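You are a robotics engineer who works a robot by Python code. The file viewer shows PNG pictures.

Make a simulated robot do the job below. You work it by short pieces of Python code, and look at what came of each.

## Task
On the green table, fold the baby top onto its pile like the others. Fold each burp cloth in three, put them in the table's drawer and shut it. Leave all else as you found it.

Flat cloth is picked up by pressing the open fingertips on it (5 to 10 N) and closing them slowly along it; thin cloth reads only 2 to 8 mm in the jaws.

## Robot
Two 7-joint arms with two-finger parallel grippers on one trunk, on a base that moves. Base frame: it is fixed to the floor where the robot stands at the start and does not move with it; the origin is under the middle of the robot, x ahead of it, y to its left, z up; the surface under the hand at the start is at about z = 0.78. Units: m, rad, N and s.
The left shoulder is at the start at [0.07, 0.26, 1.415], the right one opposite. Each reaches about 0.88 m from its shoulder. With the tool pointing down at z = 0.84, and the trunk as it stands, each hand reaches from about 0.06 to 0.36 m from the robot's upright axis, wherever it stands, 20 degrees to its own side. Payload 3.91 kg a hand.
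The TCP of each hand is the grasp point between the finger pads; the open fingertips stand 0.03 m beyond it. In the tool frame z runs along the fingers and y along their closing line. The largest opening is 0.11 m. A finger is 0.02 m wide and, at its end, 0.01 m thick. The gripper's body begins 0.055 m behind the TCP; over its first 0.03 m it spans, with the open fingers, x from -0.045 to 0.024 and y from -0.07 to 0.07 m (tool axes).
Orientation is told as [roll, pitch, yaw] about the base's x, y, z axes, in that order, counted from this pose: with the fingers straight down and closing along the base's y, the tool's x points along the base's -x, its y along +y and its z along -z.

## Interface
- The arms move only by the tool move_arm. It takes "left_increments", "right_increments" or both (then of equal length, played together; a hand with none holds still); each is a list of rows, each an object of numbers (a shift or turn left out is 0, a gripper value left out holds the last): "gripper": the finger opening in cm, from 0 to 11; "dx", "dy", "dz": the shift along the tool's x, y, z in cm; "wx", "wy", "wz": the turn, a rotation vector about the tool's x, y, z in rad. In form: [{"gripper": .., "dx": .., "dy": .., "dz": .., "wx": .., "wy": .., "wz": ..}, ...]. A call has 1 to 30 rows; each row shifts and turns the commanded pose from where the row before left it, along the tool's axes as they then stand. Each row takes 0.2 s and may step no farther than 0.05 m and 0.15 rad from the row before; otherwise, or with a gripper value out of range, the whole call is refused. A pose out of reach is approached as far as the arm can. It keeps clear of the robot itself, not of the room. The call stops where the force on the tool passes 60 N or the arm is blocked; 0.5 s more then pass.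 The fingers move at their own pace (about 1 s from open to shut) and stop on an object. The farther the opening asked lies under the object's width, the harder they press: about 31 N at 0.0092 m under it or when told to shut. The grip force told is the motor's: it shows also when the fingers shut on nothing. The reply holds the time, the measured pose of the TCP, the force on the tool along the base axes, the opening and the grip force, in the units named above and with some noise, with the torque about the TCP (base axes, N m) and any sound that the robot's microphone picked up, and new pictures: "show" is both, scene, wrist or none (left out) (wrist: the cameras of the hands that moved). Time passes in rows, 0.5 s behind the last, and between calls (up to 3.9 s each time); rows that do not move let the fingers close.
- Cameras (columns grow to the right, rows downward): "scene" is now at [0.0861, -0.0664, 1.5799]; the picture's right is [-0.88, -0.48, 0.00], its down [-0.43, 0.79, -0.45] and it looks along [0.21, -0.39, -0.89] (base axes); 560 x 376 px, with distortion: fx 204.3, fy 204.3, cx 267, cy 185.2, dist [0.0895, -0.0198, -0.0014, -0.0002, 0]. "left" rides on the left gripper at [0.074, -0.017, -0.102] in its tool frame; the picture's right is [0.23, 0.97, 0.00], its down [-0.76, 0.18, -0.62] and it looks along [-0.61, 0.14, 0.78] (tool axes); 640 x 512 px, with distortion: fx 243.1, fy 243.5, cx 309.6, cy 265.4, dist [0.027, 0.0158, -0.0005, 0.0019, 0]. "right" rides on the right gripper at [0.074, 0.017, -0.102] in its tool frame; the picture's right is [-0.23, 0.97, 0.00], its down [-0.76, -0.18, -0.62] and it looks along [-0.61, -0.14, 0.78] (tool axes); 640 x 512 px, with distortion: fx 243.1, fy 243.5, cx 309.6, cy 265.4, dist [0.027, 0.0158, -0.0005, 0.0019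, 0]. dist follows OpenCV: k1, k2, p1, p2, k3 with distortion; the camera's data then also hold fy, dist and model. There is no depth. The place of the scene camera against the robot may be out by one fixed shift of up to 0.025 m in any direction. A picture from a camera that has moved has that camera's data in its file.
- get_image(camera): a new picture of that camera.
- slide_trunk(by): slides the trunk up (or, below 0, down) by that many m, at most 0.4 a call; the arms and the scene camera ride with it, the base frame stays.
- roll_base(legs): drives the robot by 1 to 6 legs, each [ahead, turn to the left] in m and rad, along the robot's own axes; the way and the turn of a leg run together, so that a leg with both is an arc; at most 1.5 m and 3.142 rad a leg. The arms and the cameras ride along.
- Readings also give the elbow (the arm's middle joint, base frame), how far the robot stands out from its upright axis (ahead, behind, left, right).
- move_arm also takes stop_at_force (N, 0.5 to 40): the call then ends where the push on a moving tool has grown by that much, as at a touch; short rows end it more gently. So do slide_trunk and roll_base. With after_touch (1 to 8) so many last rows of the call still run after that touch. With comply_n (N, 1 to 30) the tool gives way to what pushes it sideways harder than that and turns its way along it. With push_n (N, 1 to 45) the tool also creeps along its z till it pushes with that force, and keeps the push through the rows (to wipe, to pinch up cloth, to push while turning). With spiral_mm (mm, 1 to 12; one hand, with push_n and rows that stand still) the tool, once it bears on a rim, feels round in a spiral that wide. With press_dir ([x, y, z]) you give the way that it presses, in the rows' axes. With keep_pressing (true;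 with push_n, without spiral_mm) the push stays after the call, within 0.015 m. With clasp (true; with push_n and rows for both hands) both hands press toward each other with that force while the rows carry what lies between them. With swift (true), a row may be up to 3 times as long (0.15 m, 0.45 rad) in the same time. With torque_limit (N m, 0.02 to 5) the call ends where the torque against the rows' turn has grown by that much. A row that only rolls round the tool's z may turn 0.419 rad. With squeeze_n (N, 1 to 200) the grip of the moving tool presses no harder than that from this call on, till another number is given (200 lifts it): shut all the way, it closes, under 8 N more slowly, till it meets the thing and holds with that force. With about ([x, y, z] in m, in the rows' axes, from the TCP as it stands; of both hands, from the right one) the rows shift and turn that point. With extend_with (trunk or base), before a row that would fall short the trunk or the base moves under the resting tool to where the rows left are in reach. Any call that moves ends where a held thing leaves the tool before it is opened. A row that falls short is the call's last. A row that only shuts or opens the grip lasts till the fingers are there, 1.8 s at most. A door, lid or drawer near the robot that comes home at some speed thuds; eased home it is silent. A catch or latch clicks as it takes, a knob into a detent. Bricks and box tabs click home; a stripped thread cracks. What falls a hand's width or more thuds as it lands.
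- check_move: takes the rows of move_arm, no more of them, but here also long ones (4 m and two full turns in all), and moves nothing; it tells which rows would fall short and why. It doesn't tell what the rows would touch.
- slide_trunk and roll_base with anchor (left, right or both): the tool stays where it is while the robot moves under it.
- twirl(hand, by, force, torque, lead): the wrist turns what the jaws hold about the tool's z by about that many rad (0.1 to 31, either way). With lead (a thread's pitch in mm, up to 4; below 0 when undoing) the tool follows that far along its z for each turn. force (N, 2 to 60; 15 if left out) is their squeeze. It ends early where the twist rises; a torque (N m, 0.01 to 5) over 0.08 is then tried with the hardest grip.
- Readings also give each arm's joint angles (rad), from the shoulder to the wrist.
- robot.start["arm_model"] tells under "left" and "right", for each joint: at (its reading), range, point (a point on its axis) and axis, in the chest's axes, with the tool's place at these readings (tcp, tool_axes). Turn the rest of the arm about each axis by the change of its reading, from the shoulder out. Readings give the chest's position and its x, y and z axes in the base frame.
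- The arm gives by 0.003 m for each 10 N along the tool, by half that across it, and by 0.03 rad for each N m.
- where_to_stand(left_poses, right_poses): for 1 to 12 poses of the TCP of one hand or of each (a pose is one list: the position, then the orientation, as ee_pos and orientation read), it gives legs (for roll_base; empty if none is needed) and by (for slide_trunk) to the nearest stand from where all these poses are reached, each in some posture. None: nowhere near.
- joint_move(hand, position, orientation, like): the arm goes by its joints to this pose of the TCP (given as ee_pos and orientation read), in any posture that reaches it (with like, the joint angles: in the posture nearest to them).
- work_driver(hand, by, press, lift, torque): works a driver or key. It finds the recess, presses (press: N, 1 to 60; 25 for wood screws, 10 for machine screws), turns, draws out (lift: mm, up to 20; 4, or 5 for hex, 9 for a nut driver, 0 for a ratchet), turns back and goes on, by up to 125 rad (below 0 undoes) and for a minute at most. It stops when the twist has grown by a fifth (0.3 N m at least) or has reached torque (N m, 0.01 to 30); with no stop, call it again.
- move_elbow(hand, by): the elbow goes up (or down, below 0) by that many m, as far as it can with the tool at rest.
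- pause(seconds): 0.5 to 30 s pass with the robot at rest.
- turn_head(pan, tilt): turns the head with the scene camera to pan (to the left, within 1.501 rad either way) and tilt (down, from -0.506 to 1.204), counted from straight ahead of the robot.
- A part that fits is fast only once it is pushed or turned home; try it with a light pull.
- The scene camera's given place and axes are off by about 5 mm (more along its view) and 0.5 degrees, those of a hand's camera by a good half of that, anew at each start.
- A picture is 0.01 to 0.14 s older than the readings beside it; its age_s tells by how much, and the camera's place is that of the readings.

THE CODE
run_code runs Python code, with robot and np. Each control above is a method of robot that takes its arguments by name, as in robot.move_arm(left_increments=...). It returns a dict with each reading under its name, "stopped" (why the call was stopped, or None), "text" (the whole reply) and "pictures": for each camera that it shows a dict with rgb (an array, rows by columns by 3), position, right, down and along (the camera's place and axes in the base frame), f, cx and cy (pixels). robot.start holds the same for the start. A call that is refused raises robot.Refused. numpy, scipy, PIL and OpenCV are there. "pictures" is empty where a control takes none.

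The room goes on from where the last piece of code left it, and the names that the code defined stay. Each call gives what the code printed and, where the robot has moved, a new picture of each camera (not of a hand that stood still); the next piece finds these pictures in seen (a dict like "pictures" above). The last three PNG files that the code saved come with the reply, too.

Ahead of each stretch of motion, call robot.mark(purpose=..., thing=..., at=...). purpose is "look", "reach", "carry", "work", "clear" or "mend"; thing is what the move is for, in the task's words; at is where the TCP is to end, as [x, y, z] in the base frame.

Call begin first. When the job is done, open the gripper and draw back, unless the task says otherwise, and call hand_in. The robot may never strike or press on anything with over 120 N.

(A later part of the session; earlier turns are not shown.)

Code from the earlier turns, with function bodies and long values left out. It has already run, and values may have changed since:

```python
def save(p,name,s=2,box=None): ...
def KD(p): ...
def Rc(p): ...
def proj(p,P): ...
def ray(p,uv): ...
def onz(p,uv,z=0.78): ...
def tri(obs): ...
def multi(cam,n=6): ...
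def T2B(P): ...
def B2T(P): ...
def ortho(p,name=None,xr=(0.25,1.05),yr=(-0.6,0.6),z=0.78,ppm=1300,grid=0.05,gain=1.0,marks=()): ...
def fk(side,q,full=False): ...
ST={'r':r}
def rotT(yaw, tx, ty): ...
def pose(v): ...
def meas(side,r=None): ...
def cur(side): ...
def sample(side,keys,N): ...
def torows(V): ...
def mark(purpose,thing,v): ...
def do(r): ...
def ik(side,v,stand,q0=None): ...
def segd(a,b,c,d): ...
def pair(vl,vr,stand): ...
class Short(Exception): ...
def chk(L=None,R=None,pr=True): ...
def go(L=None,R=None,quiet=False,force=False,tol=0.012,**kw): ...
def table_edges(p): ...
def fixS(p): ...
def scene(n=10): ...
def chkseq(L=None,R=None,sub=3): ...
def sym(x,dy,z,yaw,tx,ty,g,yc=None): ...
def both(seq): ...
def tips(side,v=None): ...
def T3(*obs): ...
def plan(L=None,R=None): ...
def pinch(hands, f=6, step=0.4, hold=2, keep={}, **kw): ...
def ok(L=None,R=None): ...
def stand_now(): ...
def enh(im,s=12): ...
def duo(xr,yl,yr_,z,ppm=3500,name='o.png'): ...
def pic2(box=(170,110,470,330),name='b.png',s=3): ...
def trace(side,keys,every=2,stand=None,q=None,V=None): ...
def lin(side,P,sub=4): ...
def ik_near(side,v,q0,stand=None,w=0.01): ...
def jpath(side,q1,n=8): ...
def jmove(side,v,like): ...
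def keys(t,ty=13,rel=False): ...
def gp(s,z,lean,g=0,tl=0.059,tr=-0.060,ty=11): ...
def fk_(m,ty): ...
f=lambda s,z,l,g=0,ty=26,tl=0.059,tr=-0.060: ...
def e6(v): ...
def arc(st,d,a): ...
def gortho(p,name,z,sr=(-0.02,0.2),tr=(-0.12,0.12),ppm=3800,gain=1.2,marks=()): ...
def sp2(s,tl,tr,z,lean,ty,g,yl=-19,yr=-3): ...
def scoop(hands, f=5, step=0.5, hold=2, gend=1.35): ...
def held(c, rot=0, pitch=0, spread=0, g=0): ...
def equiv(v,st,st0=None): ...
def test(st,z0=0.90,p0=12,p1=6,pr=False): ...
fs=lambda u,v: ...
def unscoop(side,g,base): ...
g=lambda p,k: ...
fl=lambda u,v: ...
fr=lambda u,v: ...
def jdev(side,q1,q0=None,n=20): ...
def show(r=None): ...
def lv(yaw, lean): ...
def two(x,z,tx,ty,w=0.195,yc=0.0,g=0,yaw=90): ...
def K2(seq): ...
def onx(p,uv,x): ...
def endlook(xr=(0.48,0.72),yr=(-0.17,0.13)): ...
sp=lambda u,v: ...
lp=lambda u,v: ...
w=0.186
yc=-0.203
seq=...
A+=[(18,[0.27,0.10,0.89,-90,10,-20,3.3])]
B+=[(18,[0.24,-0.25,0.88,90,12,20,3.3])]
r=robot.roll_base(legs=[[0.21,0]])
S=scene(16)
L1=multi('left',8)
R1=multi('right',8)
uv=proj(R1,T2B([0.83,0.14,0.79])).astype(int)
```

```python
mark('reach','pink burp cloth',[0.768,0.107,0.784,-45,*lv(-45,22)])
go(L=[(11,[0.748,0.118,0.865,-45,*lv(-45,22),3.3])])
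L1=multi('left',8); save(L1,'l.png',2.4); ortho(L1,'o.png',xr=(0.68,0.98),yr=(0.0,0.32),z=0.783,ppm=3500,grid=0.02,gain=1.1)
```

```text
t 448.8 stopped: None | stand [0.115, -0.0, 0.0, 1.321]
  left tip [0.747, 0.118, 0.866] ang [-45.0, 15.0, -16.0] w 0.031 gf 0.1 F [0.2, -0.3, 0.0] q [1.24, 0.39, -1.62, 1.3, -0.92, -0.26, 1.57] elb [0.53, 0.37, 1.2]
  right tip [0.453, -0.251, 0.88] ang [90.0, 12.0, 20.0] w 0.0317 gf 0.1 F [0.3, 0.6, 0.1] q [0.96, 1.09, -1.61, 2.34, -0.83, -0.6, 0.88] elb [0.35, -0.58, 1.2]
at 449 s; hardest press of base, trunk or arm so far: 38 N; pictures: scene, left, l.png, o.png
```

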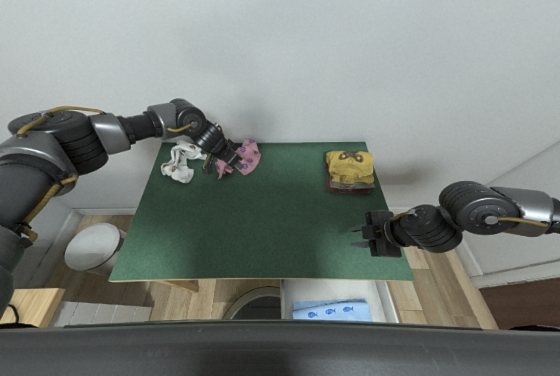

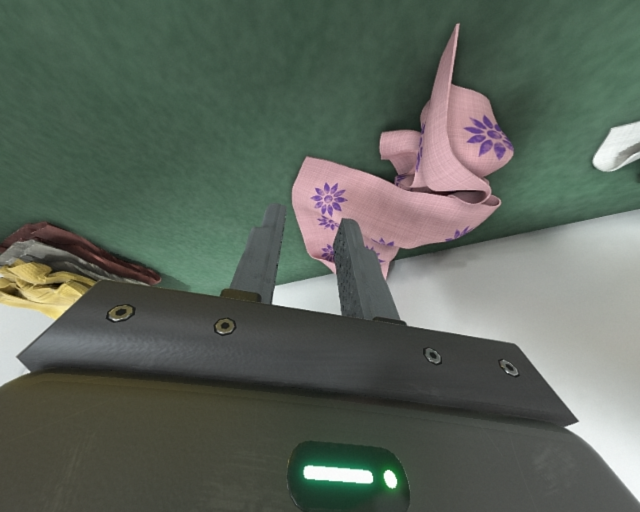

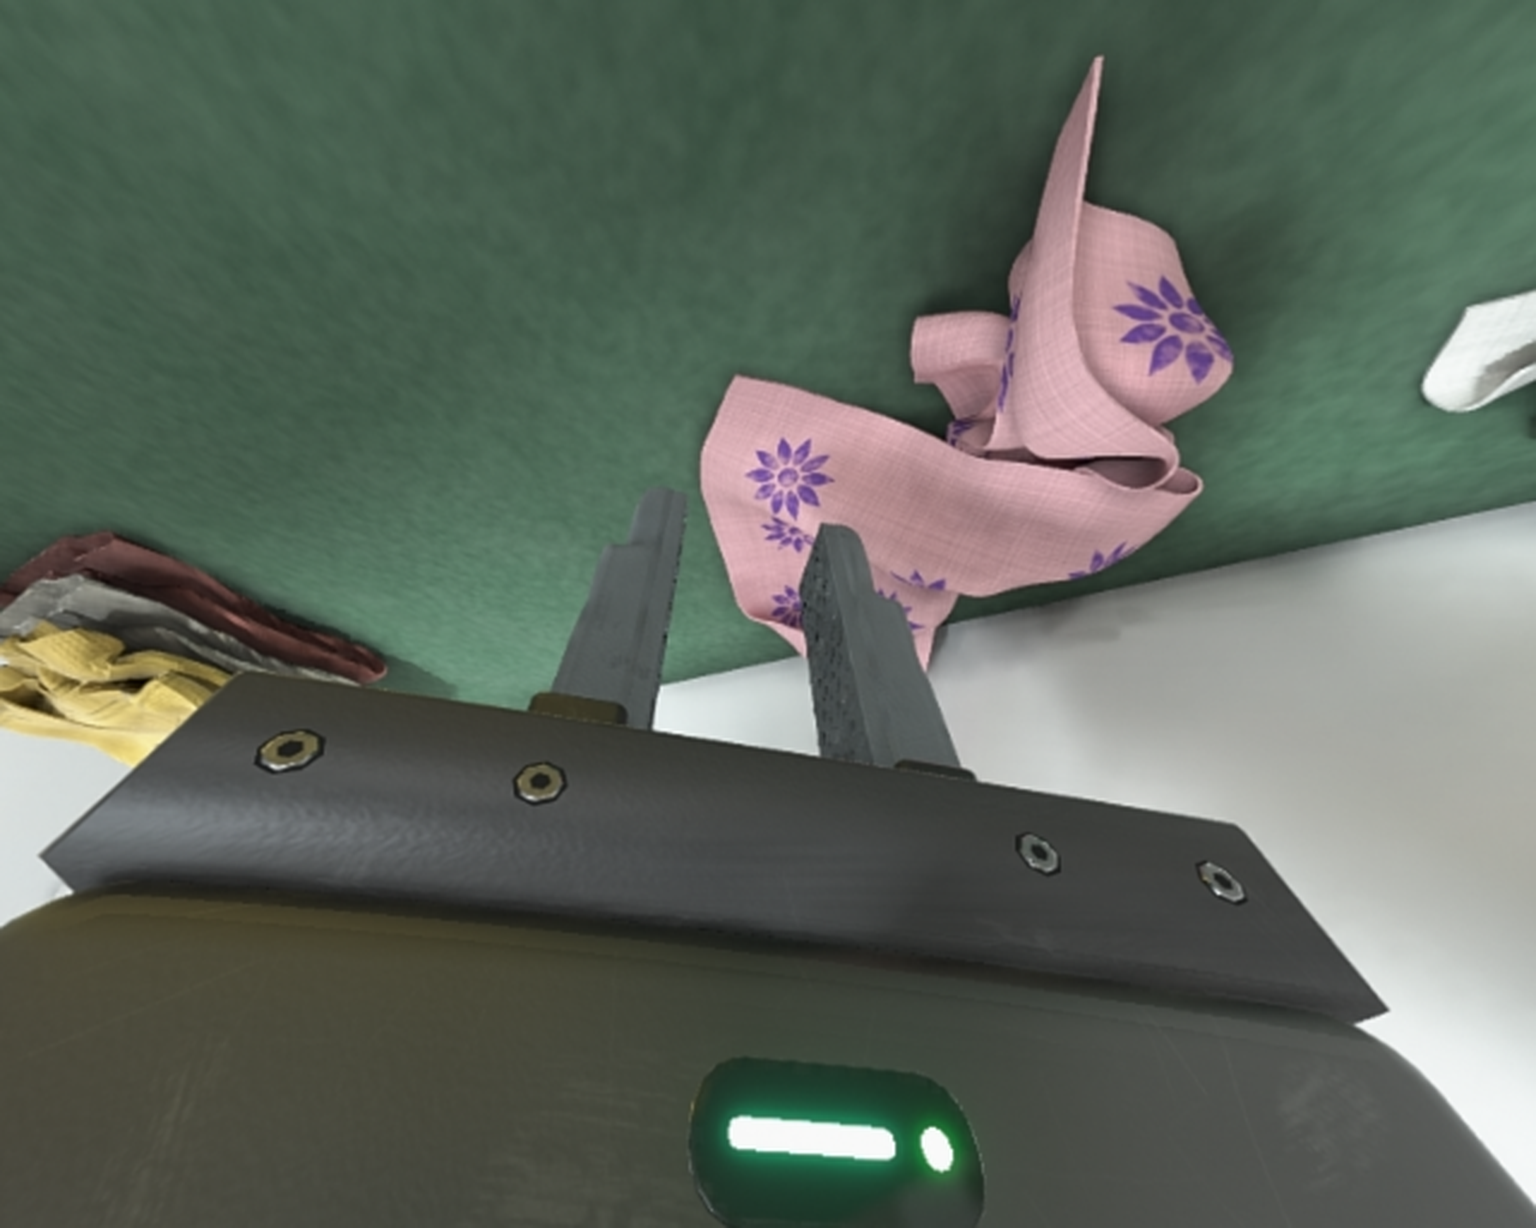

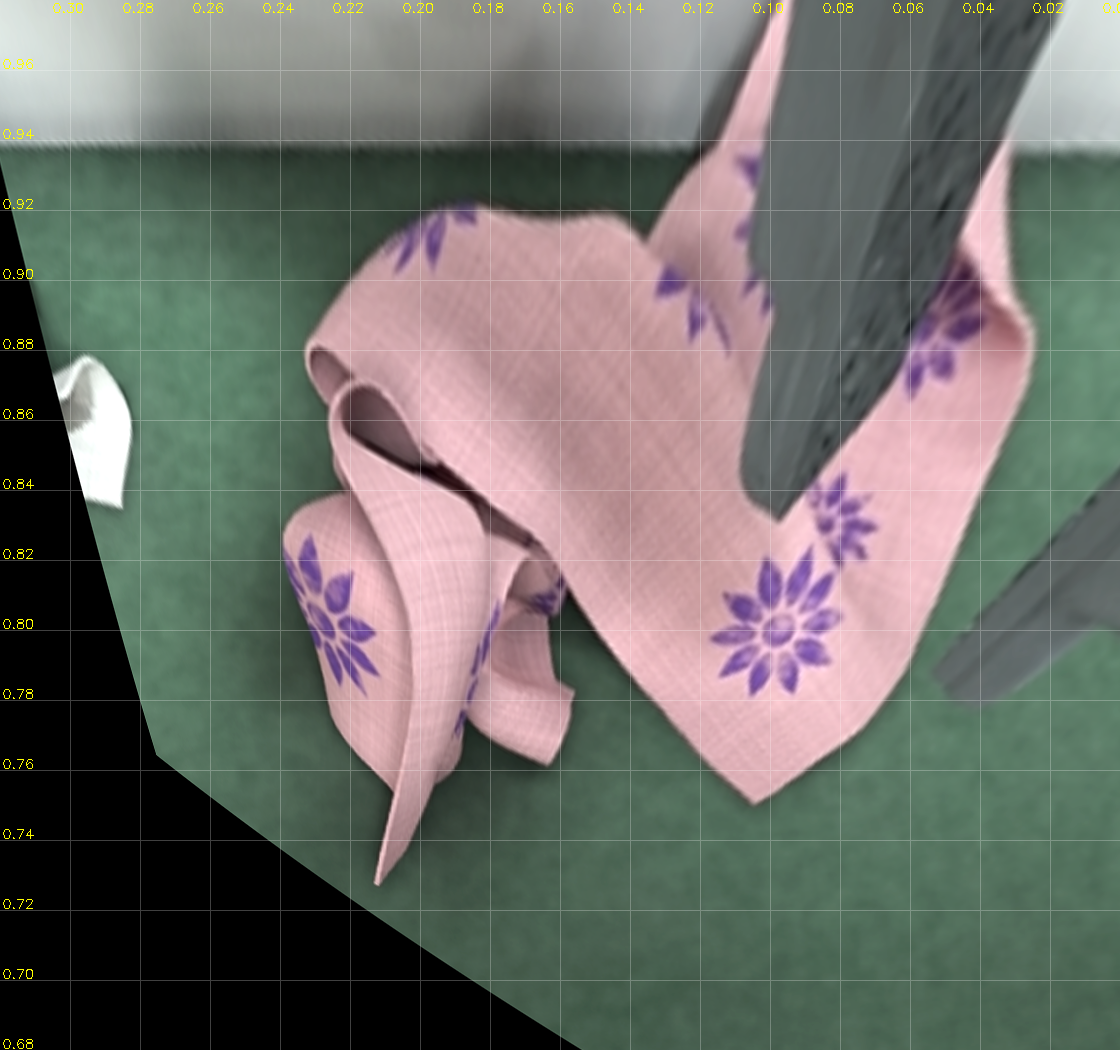

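```python
v=[0.773,0.107,0.7845,-47,*lv(-47,20),3.1]
go(L=[(4,[0.771,0.108,0.805,-47,*lv(-47,20),3.1]),(7,v)],quiet=True)
pinch(['left'],f=6,step=0.5,hold=1,keep={'left':(-1,-1)})
L1=multi('left',4); save(L1,'l.png',4,box=(170,90,470,320))
```

```text
t 452.1 stopped: None | stand [0.115, -0.0, 0.0, 1.321]
  left tip [0.765, 0.097, 0.785] ang [-47.0, 14.0, -15.0] w 0.0019 gf 30.8 F [1.5, 0.6, 5.6] q [1.14, 0.2, -1.67, 0.89, -0.8, -0.15, 1.36] elb [0.53, 0.3, 1.16]
  right tip [0.453, -0.251, 0.88] ang [90.0, 12.0, 20.0] w 0.0317 gf 0.2 F [0.1, 0.8, -0.1] q [0.96, 1.09, -1.61, 2.34, -0.83, -0.6, 0.88] elb [0.35, -0.58, 1.2]
at 452 s; hardest press of base, trunk or arm so far: 38 N; pictures: scene, left, l.png
```

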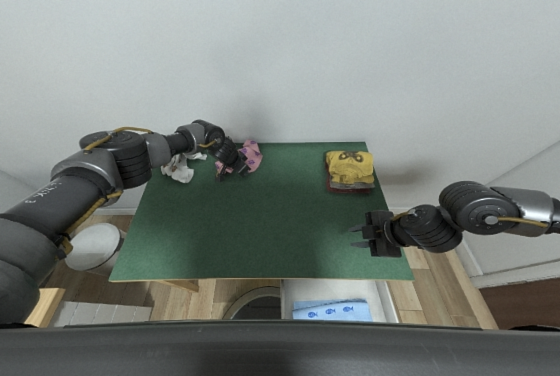

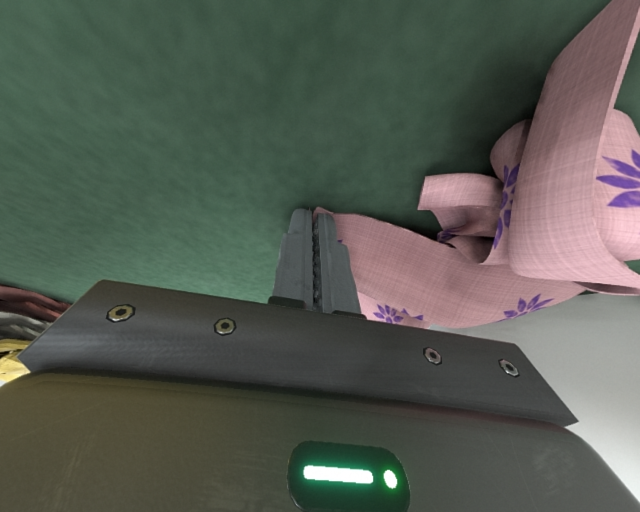

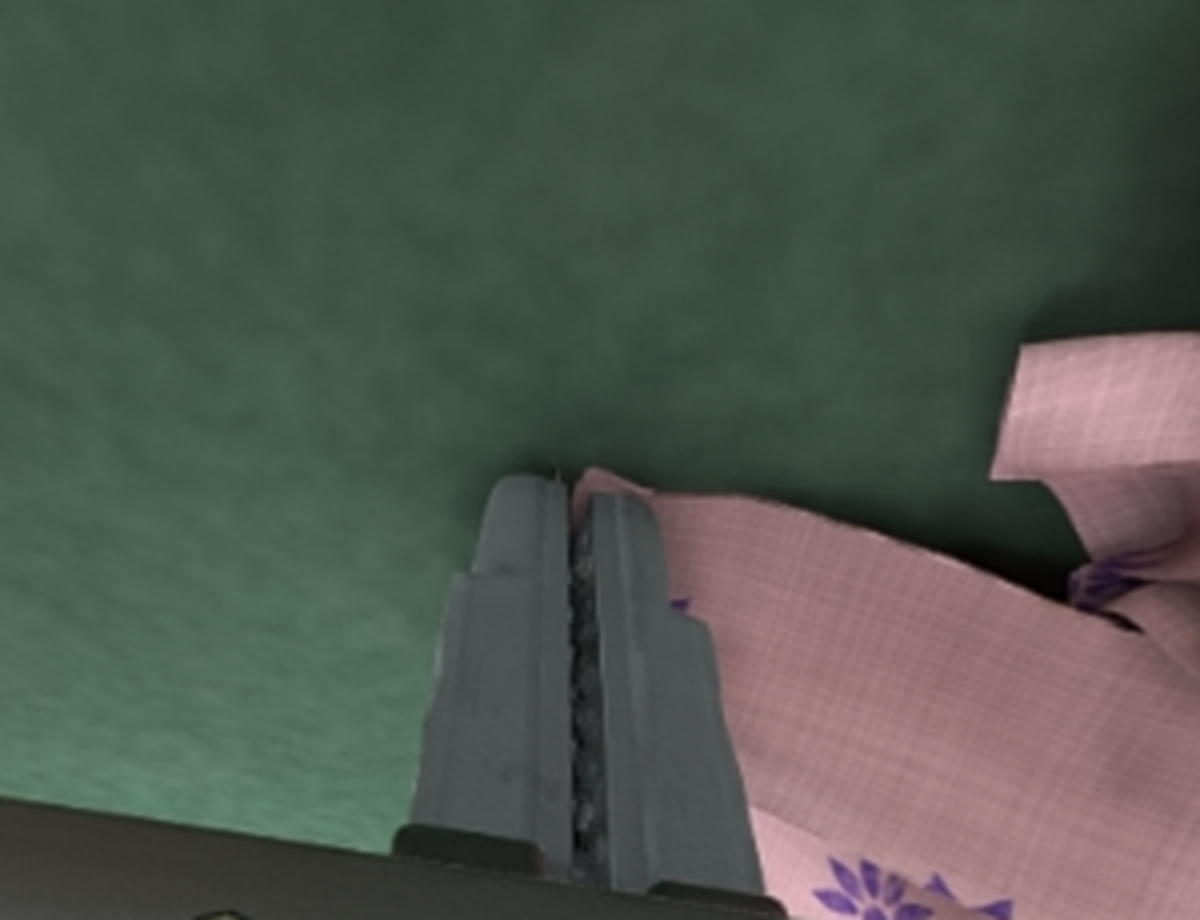

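```python
mark('work','spread the pink burp cloth',[0.56,0.08,0.95,-75,10,-25])
KL=[(4,[0.745,0.09,0.84,-50,14,-16,0]),(10,[0.65,0.07,0.925,-63,12,-22,0]),(16,[0.55,0.08,0.95,-75,10,-25,0])]
KR=[(6,cur('right')),(16,[0.55,-0.17,0.87,90,12,22,3.1])]
go(KL,KR)
S=scene(10); L1=multi('left',4); R1=multi('right',4)
save(S,'s.png',7,box=(170,120,340,240)); save(R1,'r.png',3,box=(60,120,460,380)); save(L1,'l.png',3,box=(200,20,640,330))
```

```text
t 456.0 stopped: None | stand [0.115, -0.0, 0.0, 1.322]
  left tip [0.549, 0.08, 0.948] ang [-75.0, 10.0, -25.0] w 0.0018 gf 31.1 F [0.9, -0.6, -0.4] q [1.28, 0.58, -1.6, 2.15, -1.06, -0.44, 1.65] elb [0.51, 0.44, 1.22]
  right tip [0.55, -0.17, 0.87] ang [90.0, 12.0, 22.0] w 0.0317 gf 0.0 F [-0.2, 0.7, 0.2] q [1.05, 0.79, -1.57, 2.04, -0.9, -0.5, 0.97] elb [0.43, -0.51, 1.18]
at 456 s; hardest press of base, trunk or arm so far: 38 N; pictures: scene, right, left, s.png, r.png, l.png
```

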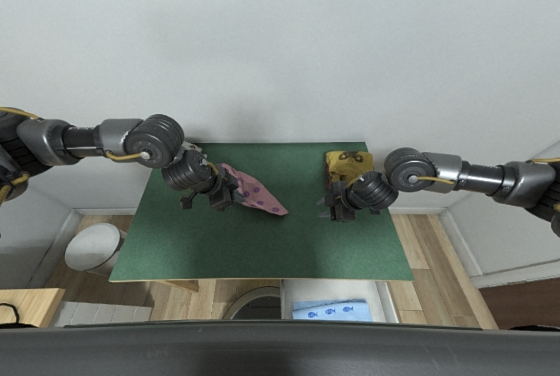

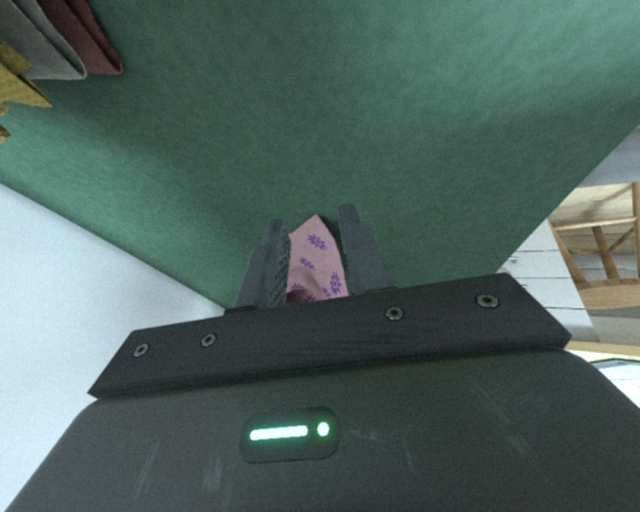

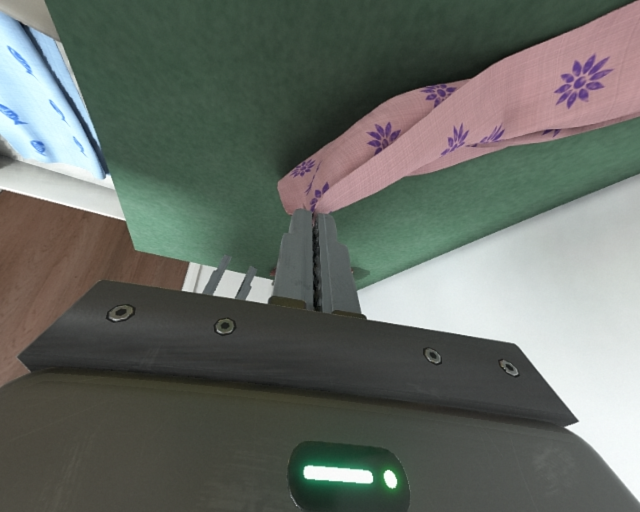

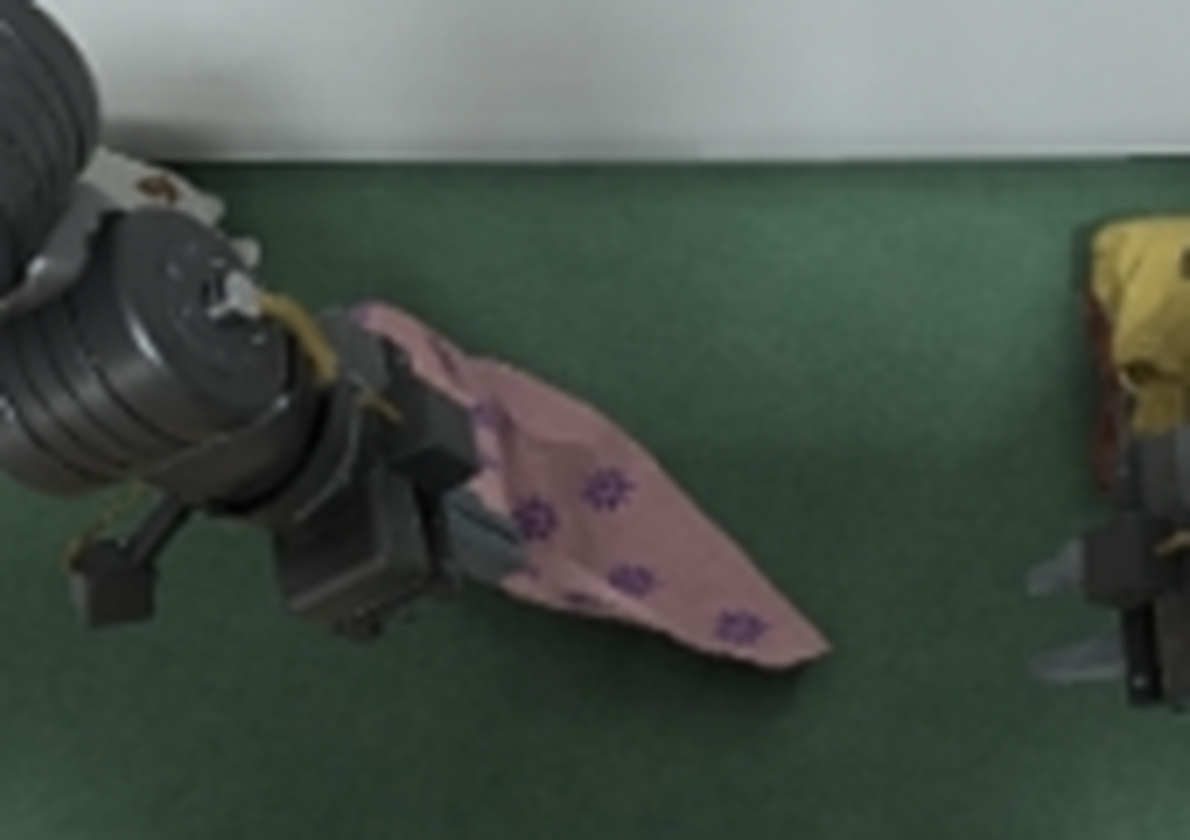

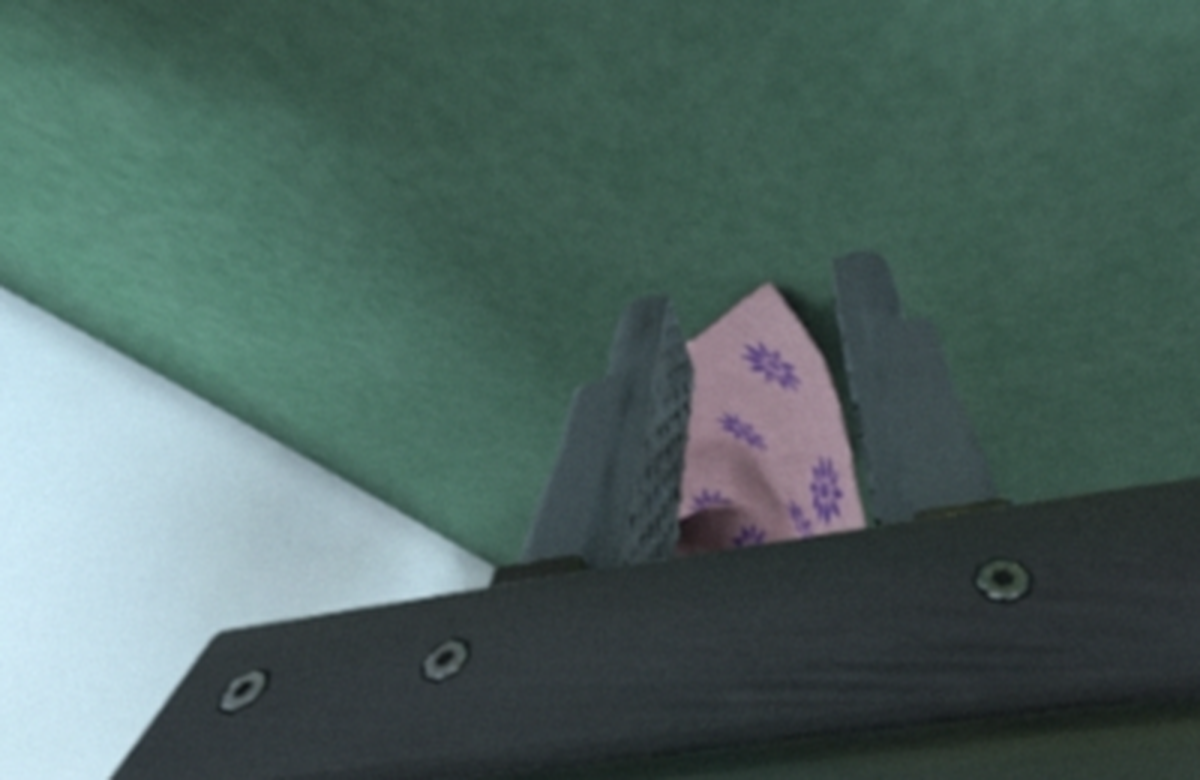

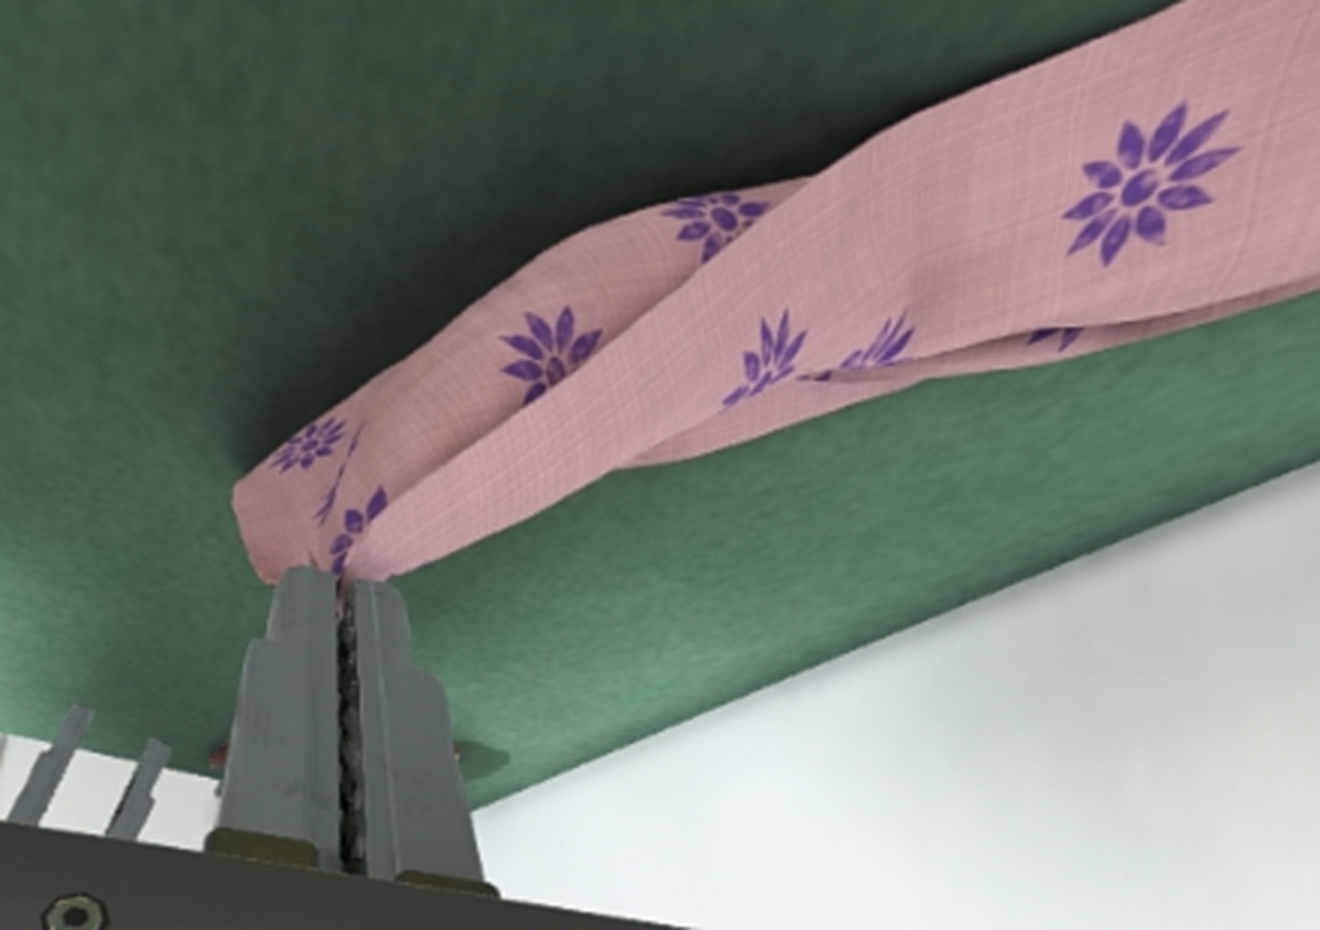

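```python
sp=lambda u,v:(170+u/7-0.43,120+v/7-0.43); rp=lambda u,v:(60+u/3-0.33,120+v/3-0.33)
print('C2',T3((S,sp(832,650)),(R1,rp(770,282))))
print('kink',T3((S,sp(785,670)),(R1,rp(823,355))))
print('fl1',T3((S,sp(740,628)),(R1,rp(770,366))))
print('fl2',T3((S,sp(632,580)),(R1,rp(742,432))))
print('fl3',T3((S,sp(608,488)),(R1,rp(710,500))))
print(B2T(onz(R1,np.array([rp(770,282),rp(690,343)]),0.782)))
ortho(R1,'o.png',xr=(0.48,0.72),yr=(-0.12,0.12),z=0.783,ppm=3500,grid=0.02,gain=1.3)
```

```text
C2 (array([ 0.58 , -0.069,  0.774]), [[0.0, 0.2], [-0.6, 0.3]])
kink (array([ 0.561, -0.042,  0.791]), [[0.0, 0.0], [-0.0, 0.0]])
fl1 (array([ 0.591, -0.019,  0.78 ]), [[0.0, 0.2], [-0.5, 0.2]])
fl2 (array([0.62 , 0.041, 0.781]), [[-0.0, 0.2], [-0.5, 0.3]])
fl3 (array([0.646, 0.055, 0.819]), [[-0.2, 2.8], [-6.0, 2.9]])
[[ 0.57575457 -0.078714    0.782     ]
 [ 0.61978351 -0.04327394  0.782     ]]
at 456 s; hardest press of base, trunk or arm so far: 38 N; pictures: o.png
```

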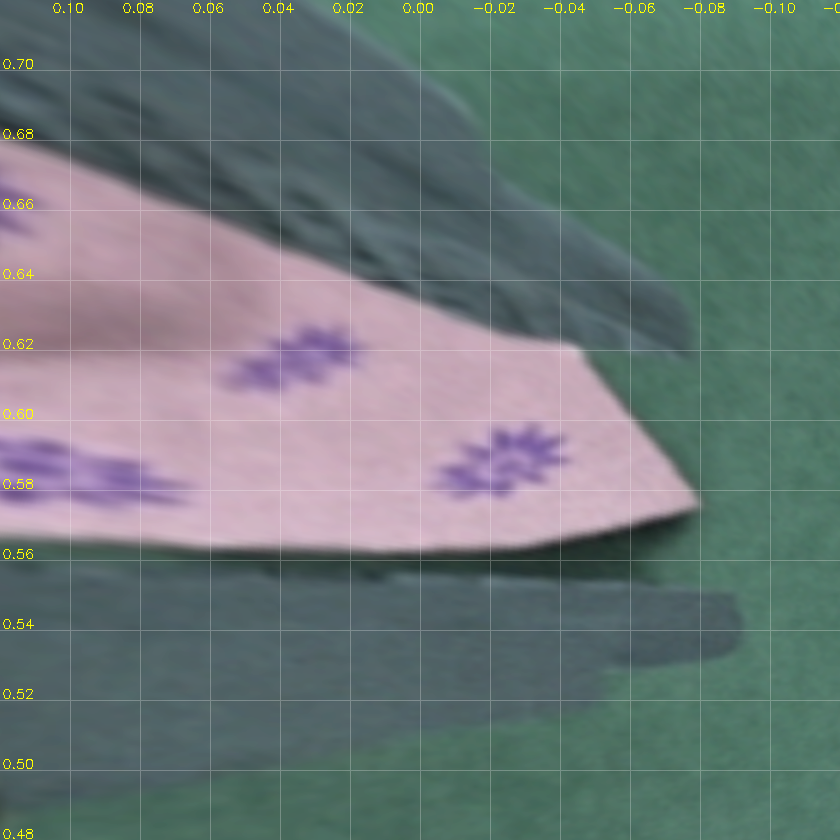

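```python
vr=[0.577,-0.059,0.815,110,*lv(110,16),3.3]
KR=[(7,vr)]; KL=[(7,[0.525,0.10,0.915,-85,8,-32,0])]
print(ok(KL,KR+[(10,[0.577,-0.057,0.784,110,*lv(110,16),3.3])]))
mark('reach','pink burp cloth, second corner',[0.577,-0.057,0.784,110,*lv(110,16)])
go(KL,KR)
R1=multi('right',4); save(R1,'r.png',4,box=(170,70,470,320))
ortho(R1,'o.png',xr=(0.50,0.68),yr=(-0.13,0.05),z=0.783,ppm=5000,grid=0.02,gain=1.2,marks=tips('right'))
```

```text
True
t 458.0 stopped: None | stand [0.115, -0.0, 0.0, 1.322]
  left tip [0.525, 0.1, 0.915] ang [-85.0, 8.0, -32.0] w 0.0018 gf 30.5 F [0.9, -0.5, -0.7] q [1.11, 0.74, -1.58, 2.15, -0.84, -0.42, 1.21] elb [0.46, 0.49, 1.19]
  right tip [0.577, -0.059, 0.816] ang [110.0, -5.0, 15.0] w 0.0317 gf 0.1 F [0.0, 0.7, -0.1] q [1.14, 0.3, -1.67, 1.48, -1.1, -0.19, 0.74] elb [0.52, -0.34, 1.16]
at 458 s; hardest press of base, trunk or arm so far: 38 N; pictures: scene, right, left, r.png, o.png
```

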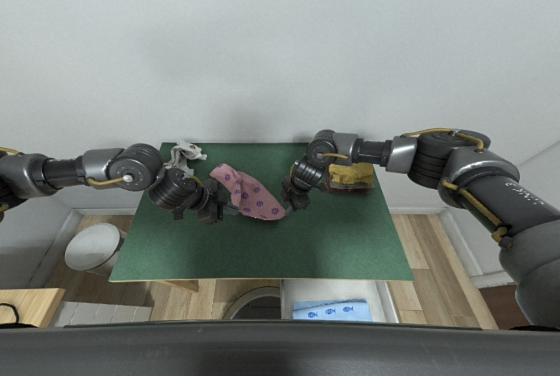

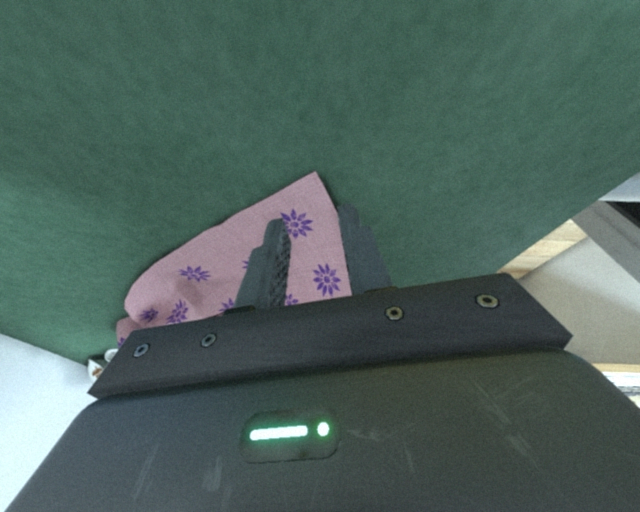

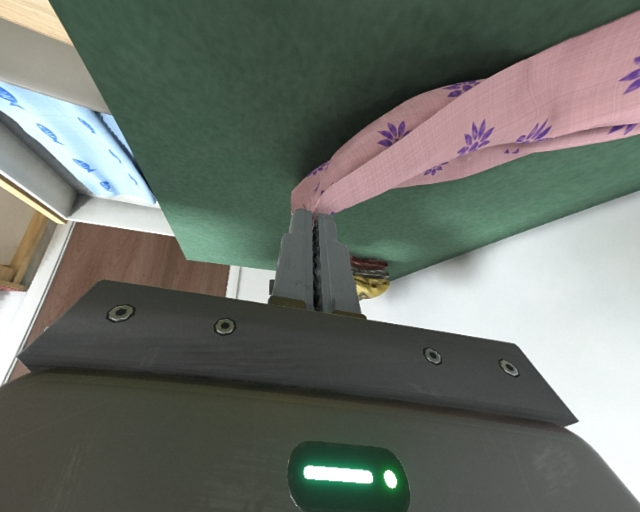

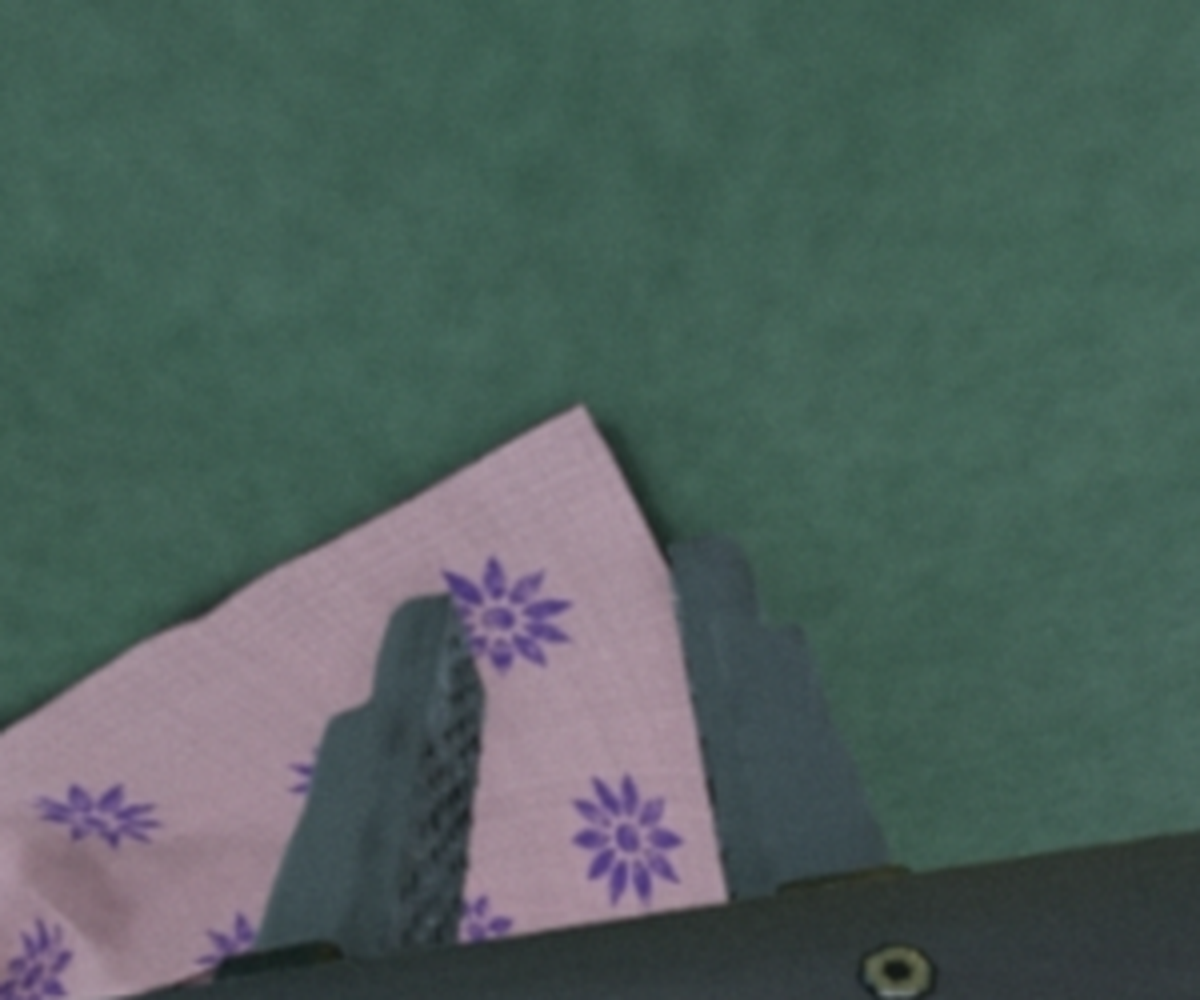

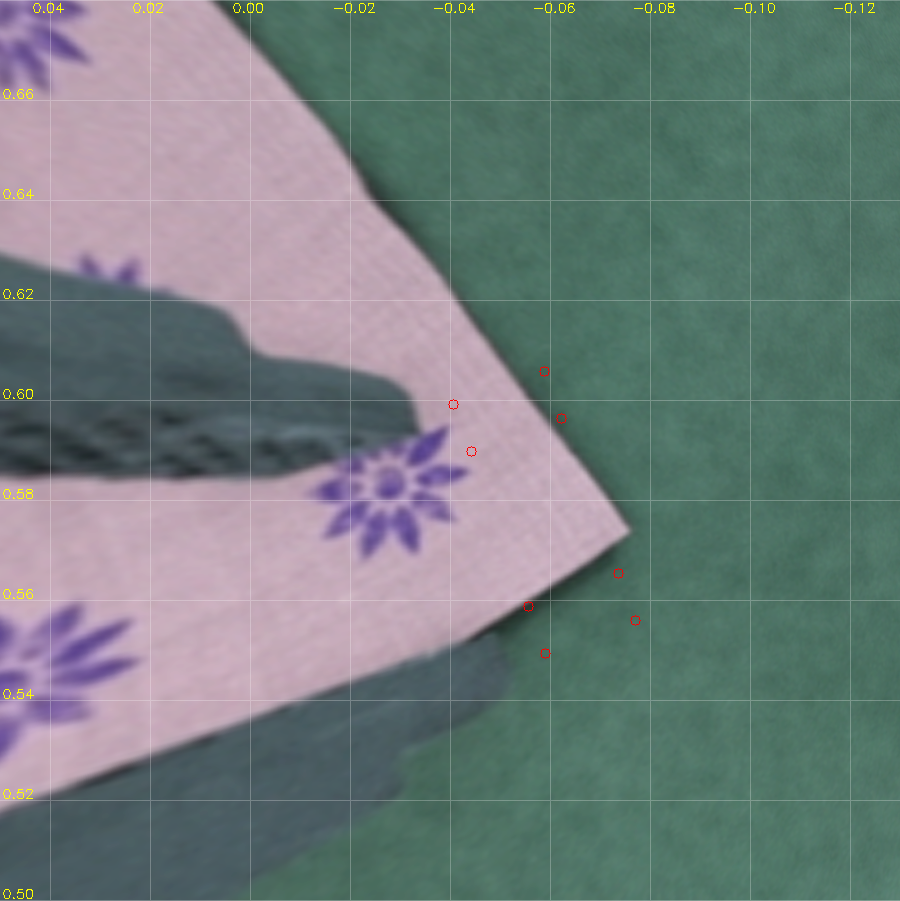

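```python
v=[0.582,-0.049,0.7845,119,*lv(119,13),3.1]
go(R=[(4,v)],quiet=True)
pinch(['right'],f=6,step=0.5,hold=1,keep={'right':(-1,-0.5)})
R1=multi('right',4); save(R1,'r.png',4,box=(170,90,470,320))
```

```text
t 461.1 stopped: None | stand [0.115, -0.0, 0.0, 1.322]
  left tip [0.525, 0.1, 0.915] ang [-85.0, 8.0, -32.0] w 0.0018 gf 31.2 F [0.7, -0.7, -0.6] q [1.11, 0.74, -1.58, 2.15, -0.84, -0.42, 1.21] elb [0.46, 0.49, 1.19]
  right tip [0.571, -0.054, 0.784] ang [119.0, -6.0, 11.0] w 0.0023 gf 30.9 F [1.2, 1.2, 5.5] q [1.12, 0.22, -1.74, 1.38, -1.09, -0.19, 0.58] elb [0.52, -0.32, 1.15]
at 461 s; hardest press of base, trunk or arm so far: 38 N; pictures: scene, right, r.png
```

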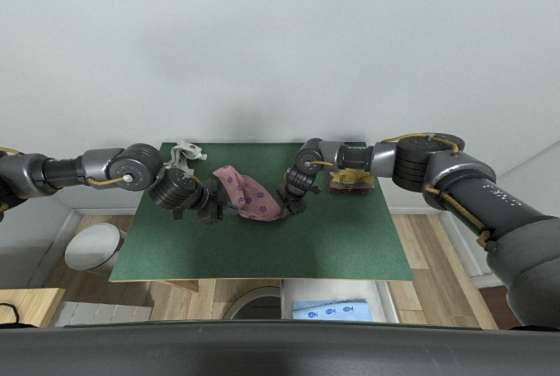

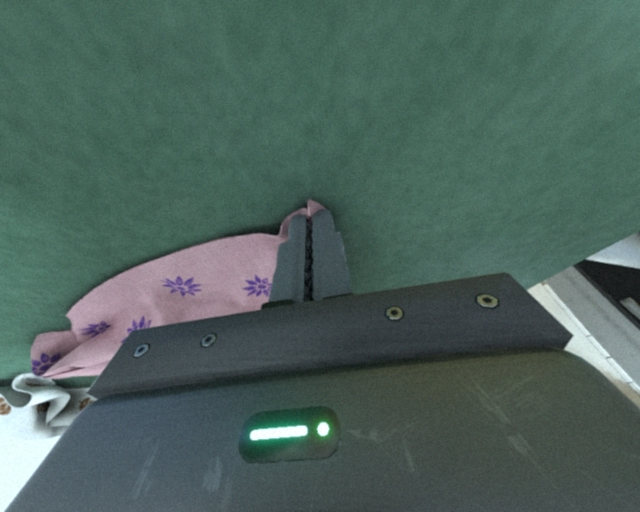

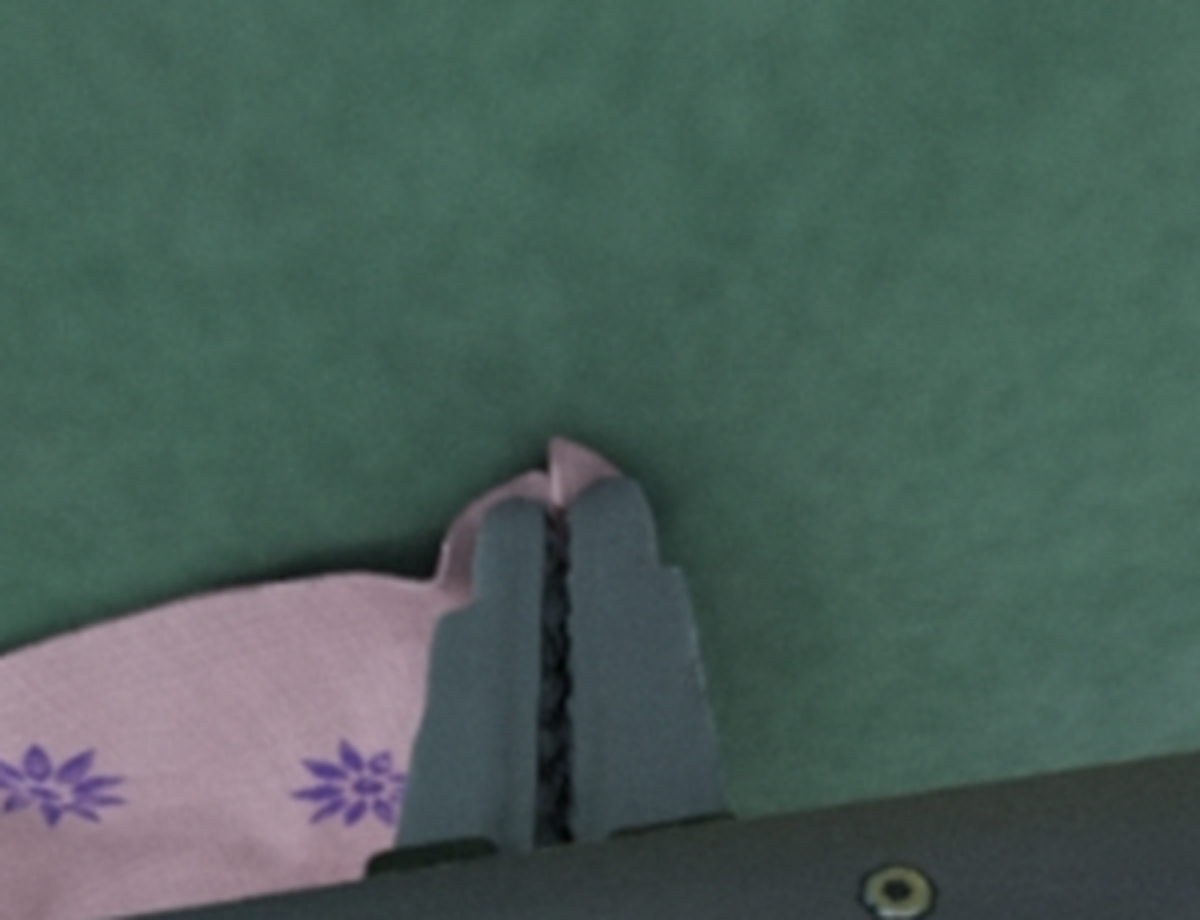

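```python
W=0.198; YC=-0.02
cl,cr=cur('left'),cur('right')
A,B=K2([(8,two(0.57,0.96,10,32,W,YC+0.025)),(15,two(0.63,1.11,14,48,W,YC+0.005)),(22,two(0.69,1.225,18,58,W,YC))])
B=[(3,[0.571,-0.06,0.83,112,-2,15,0])]+B
print(ok(A,B)); trace('left',A,every=3); trace('right',B,every=3)
```

```text
True
0 [0.52, 0.1, 0.91] [-85.0, 8.0, -32.0] [1.11, 0.73, -1.58, 2.14, -0.85, -0.42, 1.2] elb [0.45, 0.49, 1.19] err 0.000
3 [0.53, 0.1, 0.92] [-86.0, 8.0, -32.0] [1.14, 0.73, -1.58, 2.13, -0.86, -0.4, 1.18] elb [0.46, 0.49, 1.19] err 0.000
6 [0.56, 0.1, 0.94] [-89.0, 9.0, -32.0] [1.19, 0.73, -1.56, 2.12, -0.89, -0.35, 1.16] elb [0.47, 0.49, 1.21] err 0.000
9 [0.58, 0.1, 0.97] [-90.0, 10.0, -33.0] [1.26, 0.73, -1.53, 2.1, -0.92, -0.29, 1.18] elb [0.47, 0.49, 1.23] err 0.000
12 [0.6, 0.09, 1.04] [-90.0, 12.0, -40.0] [1.32, 0.78, -1.45, 2.1, -0.88, -0.16, 1.19] elb [0.47, 0.5, 1.25] err 0.000
15 [0.63, 0.08, 1.11] [-90.0, 14.0, -48.0] [1.38, 0.8, -1.36, 2.07, -0.83, -0.03, 1.2] elb [0.46, 0.51, 1.27] err 0.000
18 [0.66, 0.08, 1.17] [-90.0, 16.0, -54.0] [1.44, 0.8, -1.29, 1.99, -0.8, 0.08, 1.21] elb [0.47, 0.51, 1.29] err 0.000
21 [0.69, 0.08, 1.22] [-90.0, 18.0, -58.0] [1.49, 0.79, -1.25, 1.9, -0.78, 0.16, 1.21] elb [0.47, 0.51, 1.31] err 0.000
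0 [0.57, -0.05, 0.78] [119.0, -6.0, 11.0] [1.12, 0.23, -1.73, 1.38, -1.09, -0.19, 0.58] elb [0.52, -0.32, 1.15] err 0.000
3 [0.57, -0.06, 0.83] [112.0, -2.0, 15.0] [1.15, 0.34, -1.66, 1.61, -1.1, -0.27, 0.78] elb [0.52, -0.36, 1.17] err 0.000
6 [0.57, -0.08, 0.91] [96.0, 6.0, 25.0] [1.17, 0.56, -1.53, 1.94, -1.05, -0.36, 1.08] elb [0.49, -0.43, 1.19] err 0.000
9 [0.57, -0.1, 0.98] [90.0, 11.0, 35.0] [1.19, 0.74, -1.42, 2.13, -0.96, -0.3, 1.18] elb [0.46, -0.49, 1.22] err 0.000
12 [0.6, -0.11, 1.05] [90.0, 13.0, 42.0] [1.25, 0.83, -1.33, 2.13, -0.91, -0.13, 1.16] elb [0.45, -0.52, 1.24] err 0.000
15 [0.63, -0.11, 1.11] [90.0, 14.0, 48.0] [1.31, 0.87, -1.26, 2.06, -0.88, 0.02, 1.15] elb [0.45, -0.53, 1.26] err 0.000
18 [0.66, -0.12, 1.17] [90.0, 16.0, 54.0] [1.38, 0.87, -1.19, 1.98, -0.86, 0.15, 1.15] elb [0.45, -0.53, 1.28] err 0.000
21 [0.69, -0.12, 1.22] [90.0, 18.0, 58.0] [1.43, 0.86, -1.15, 1.89, -0.85, 0.23, 1.14] elb [0.45, -0.53, 1.3] err 0.000
at 461 s; hardest press of base, trunk or arm so far: 38 N; pictures: scene
```

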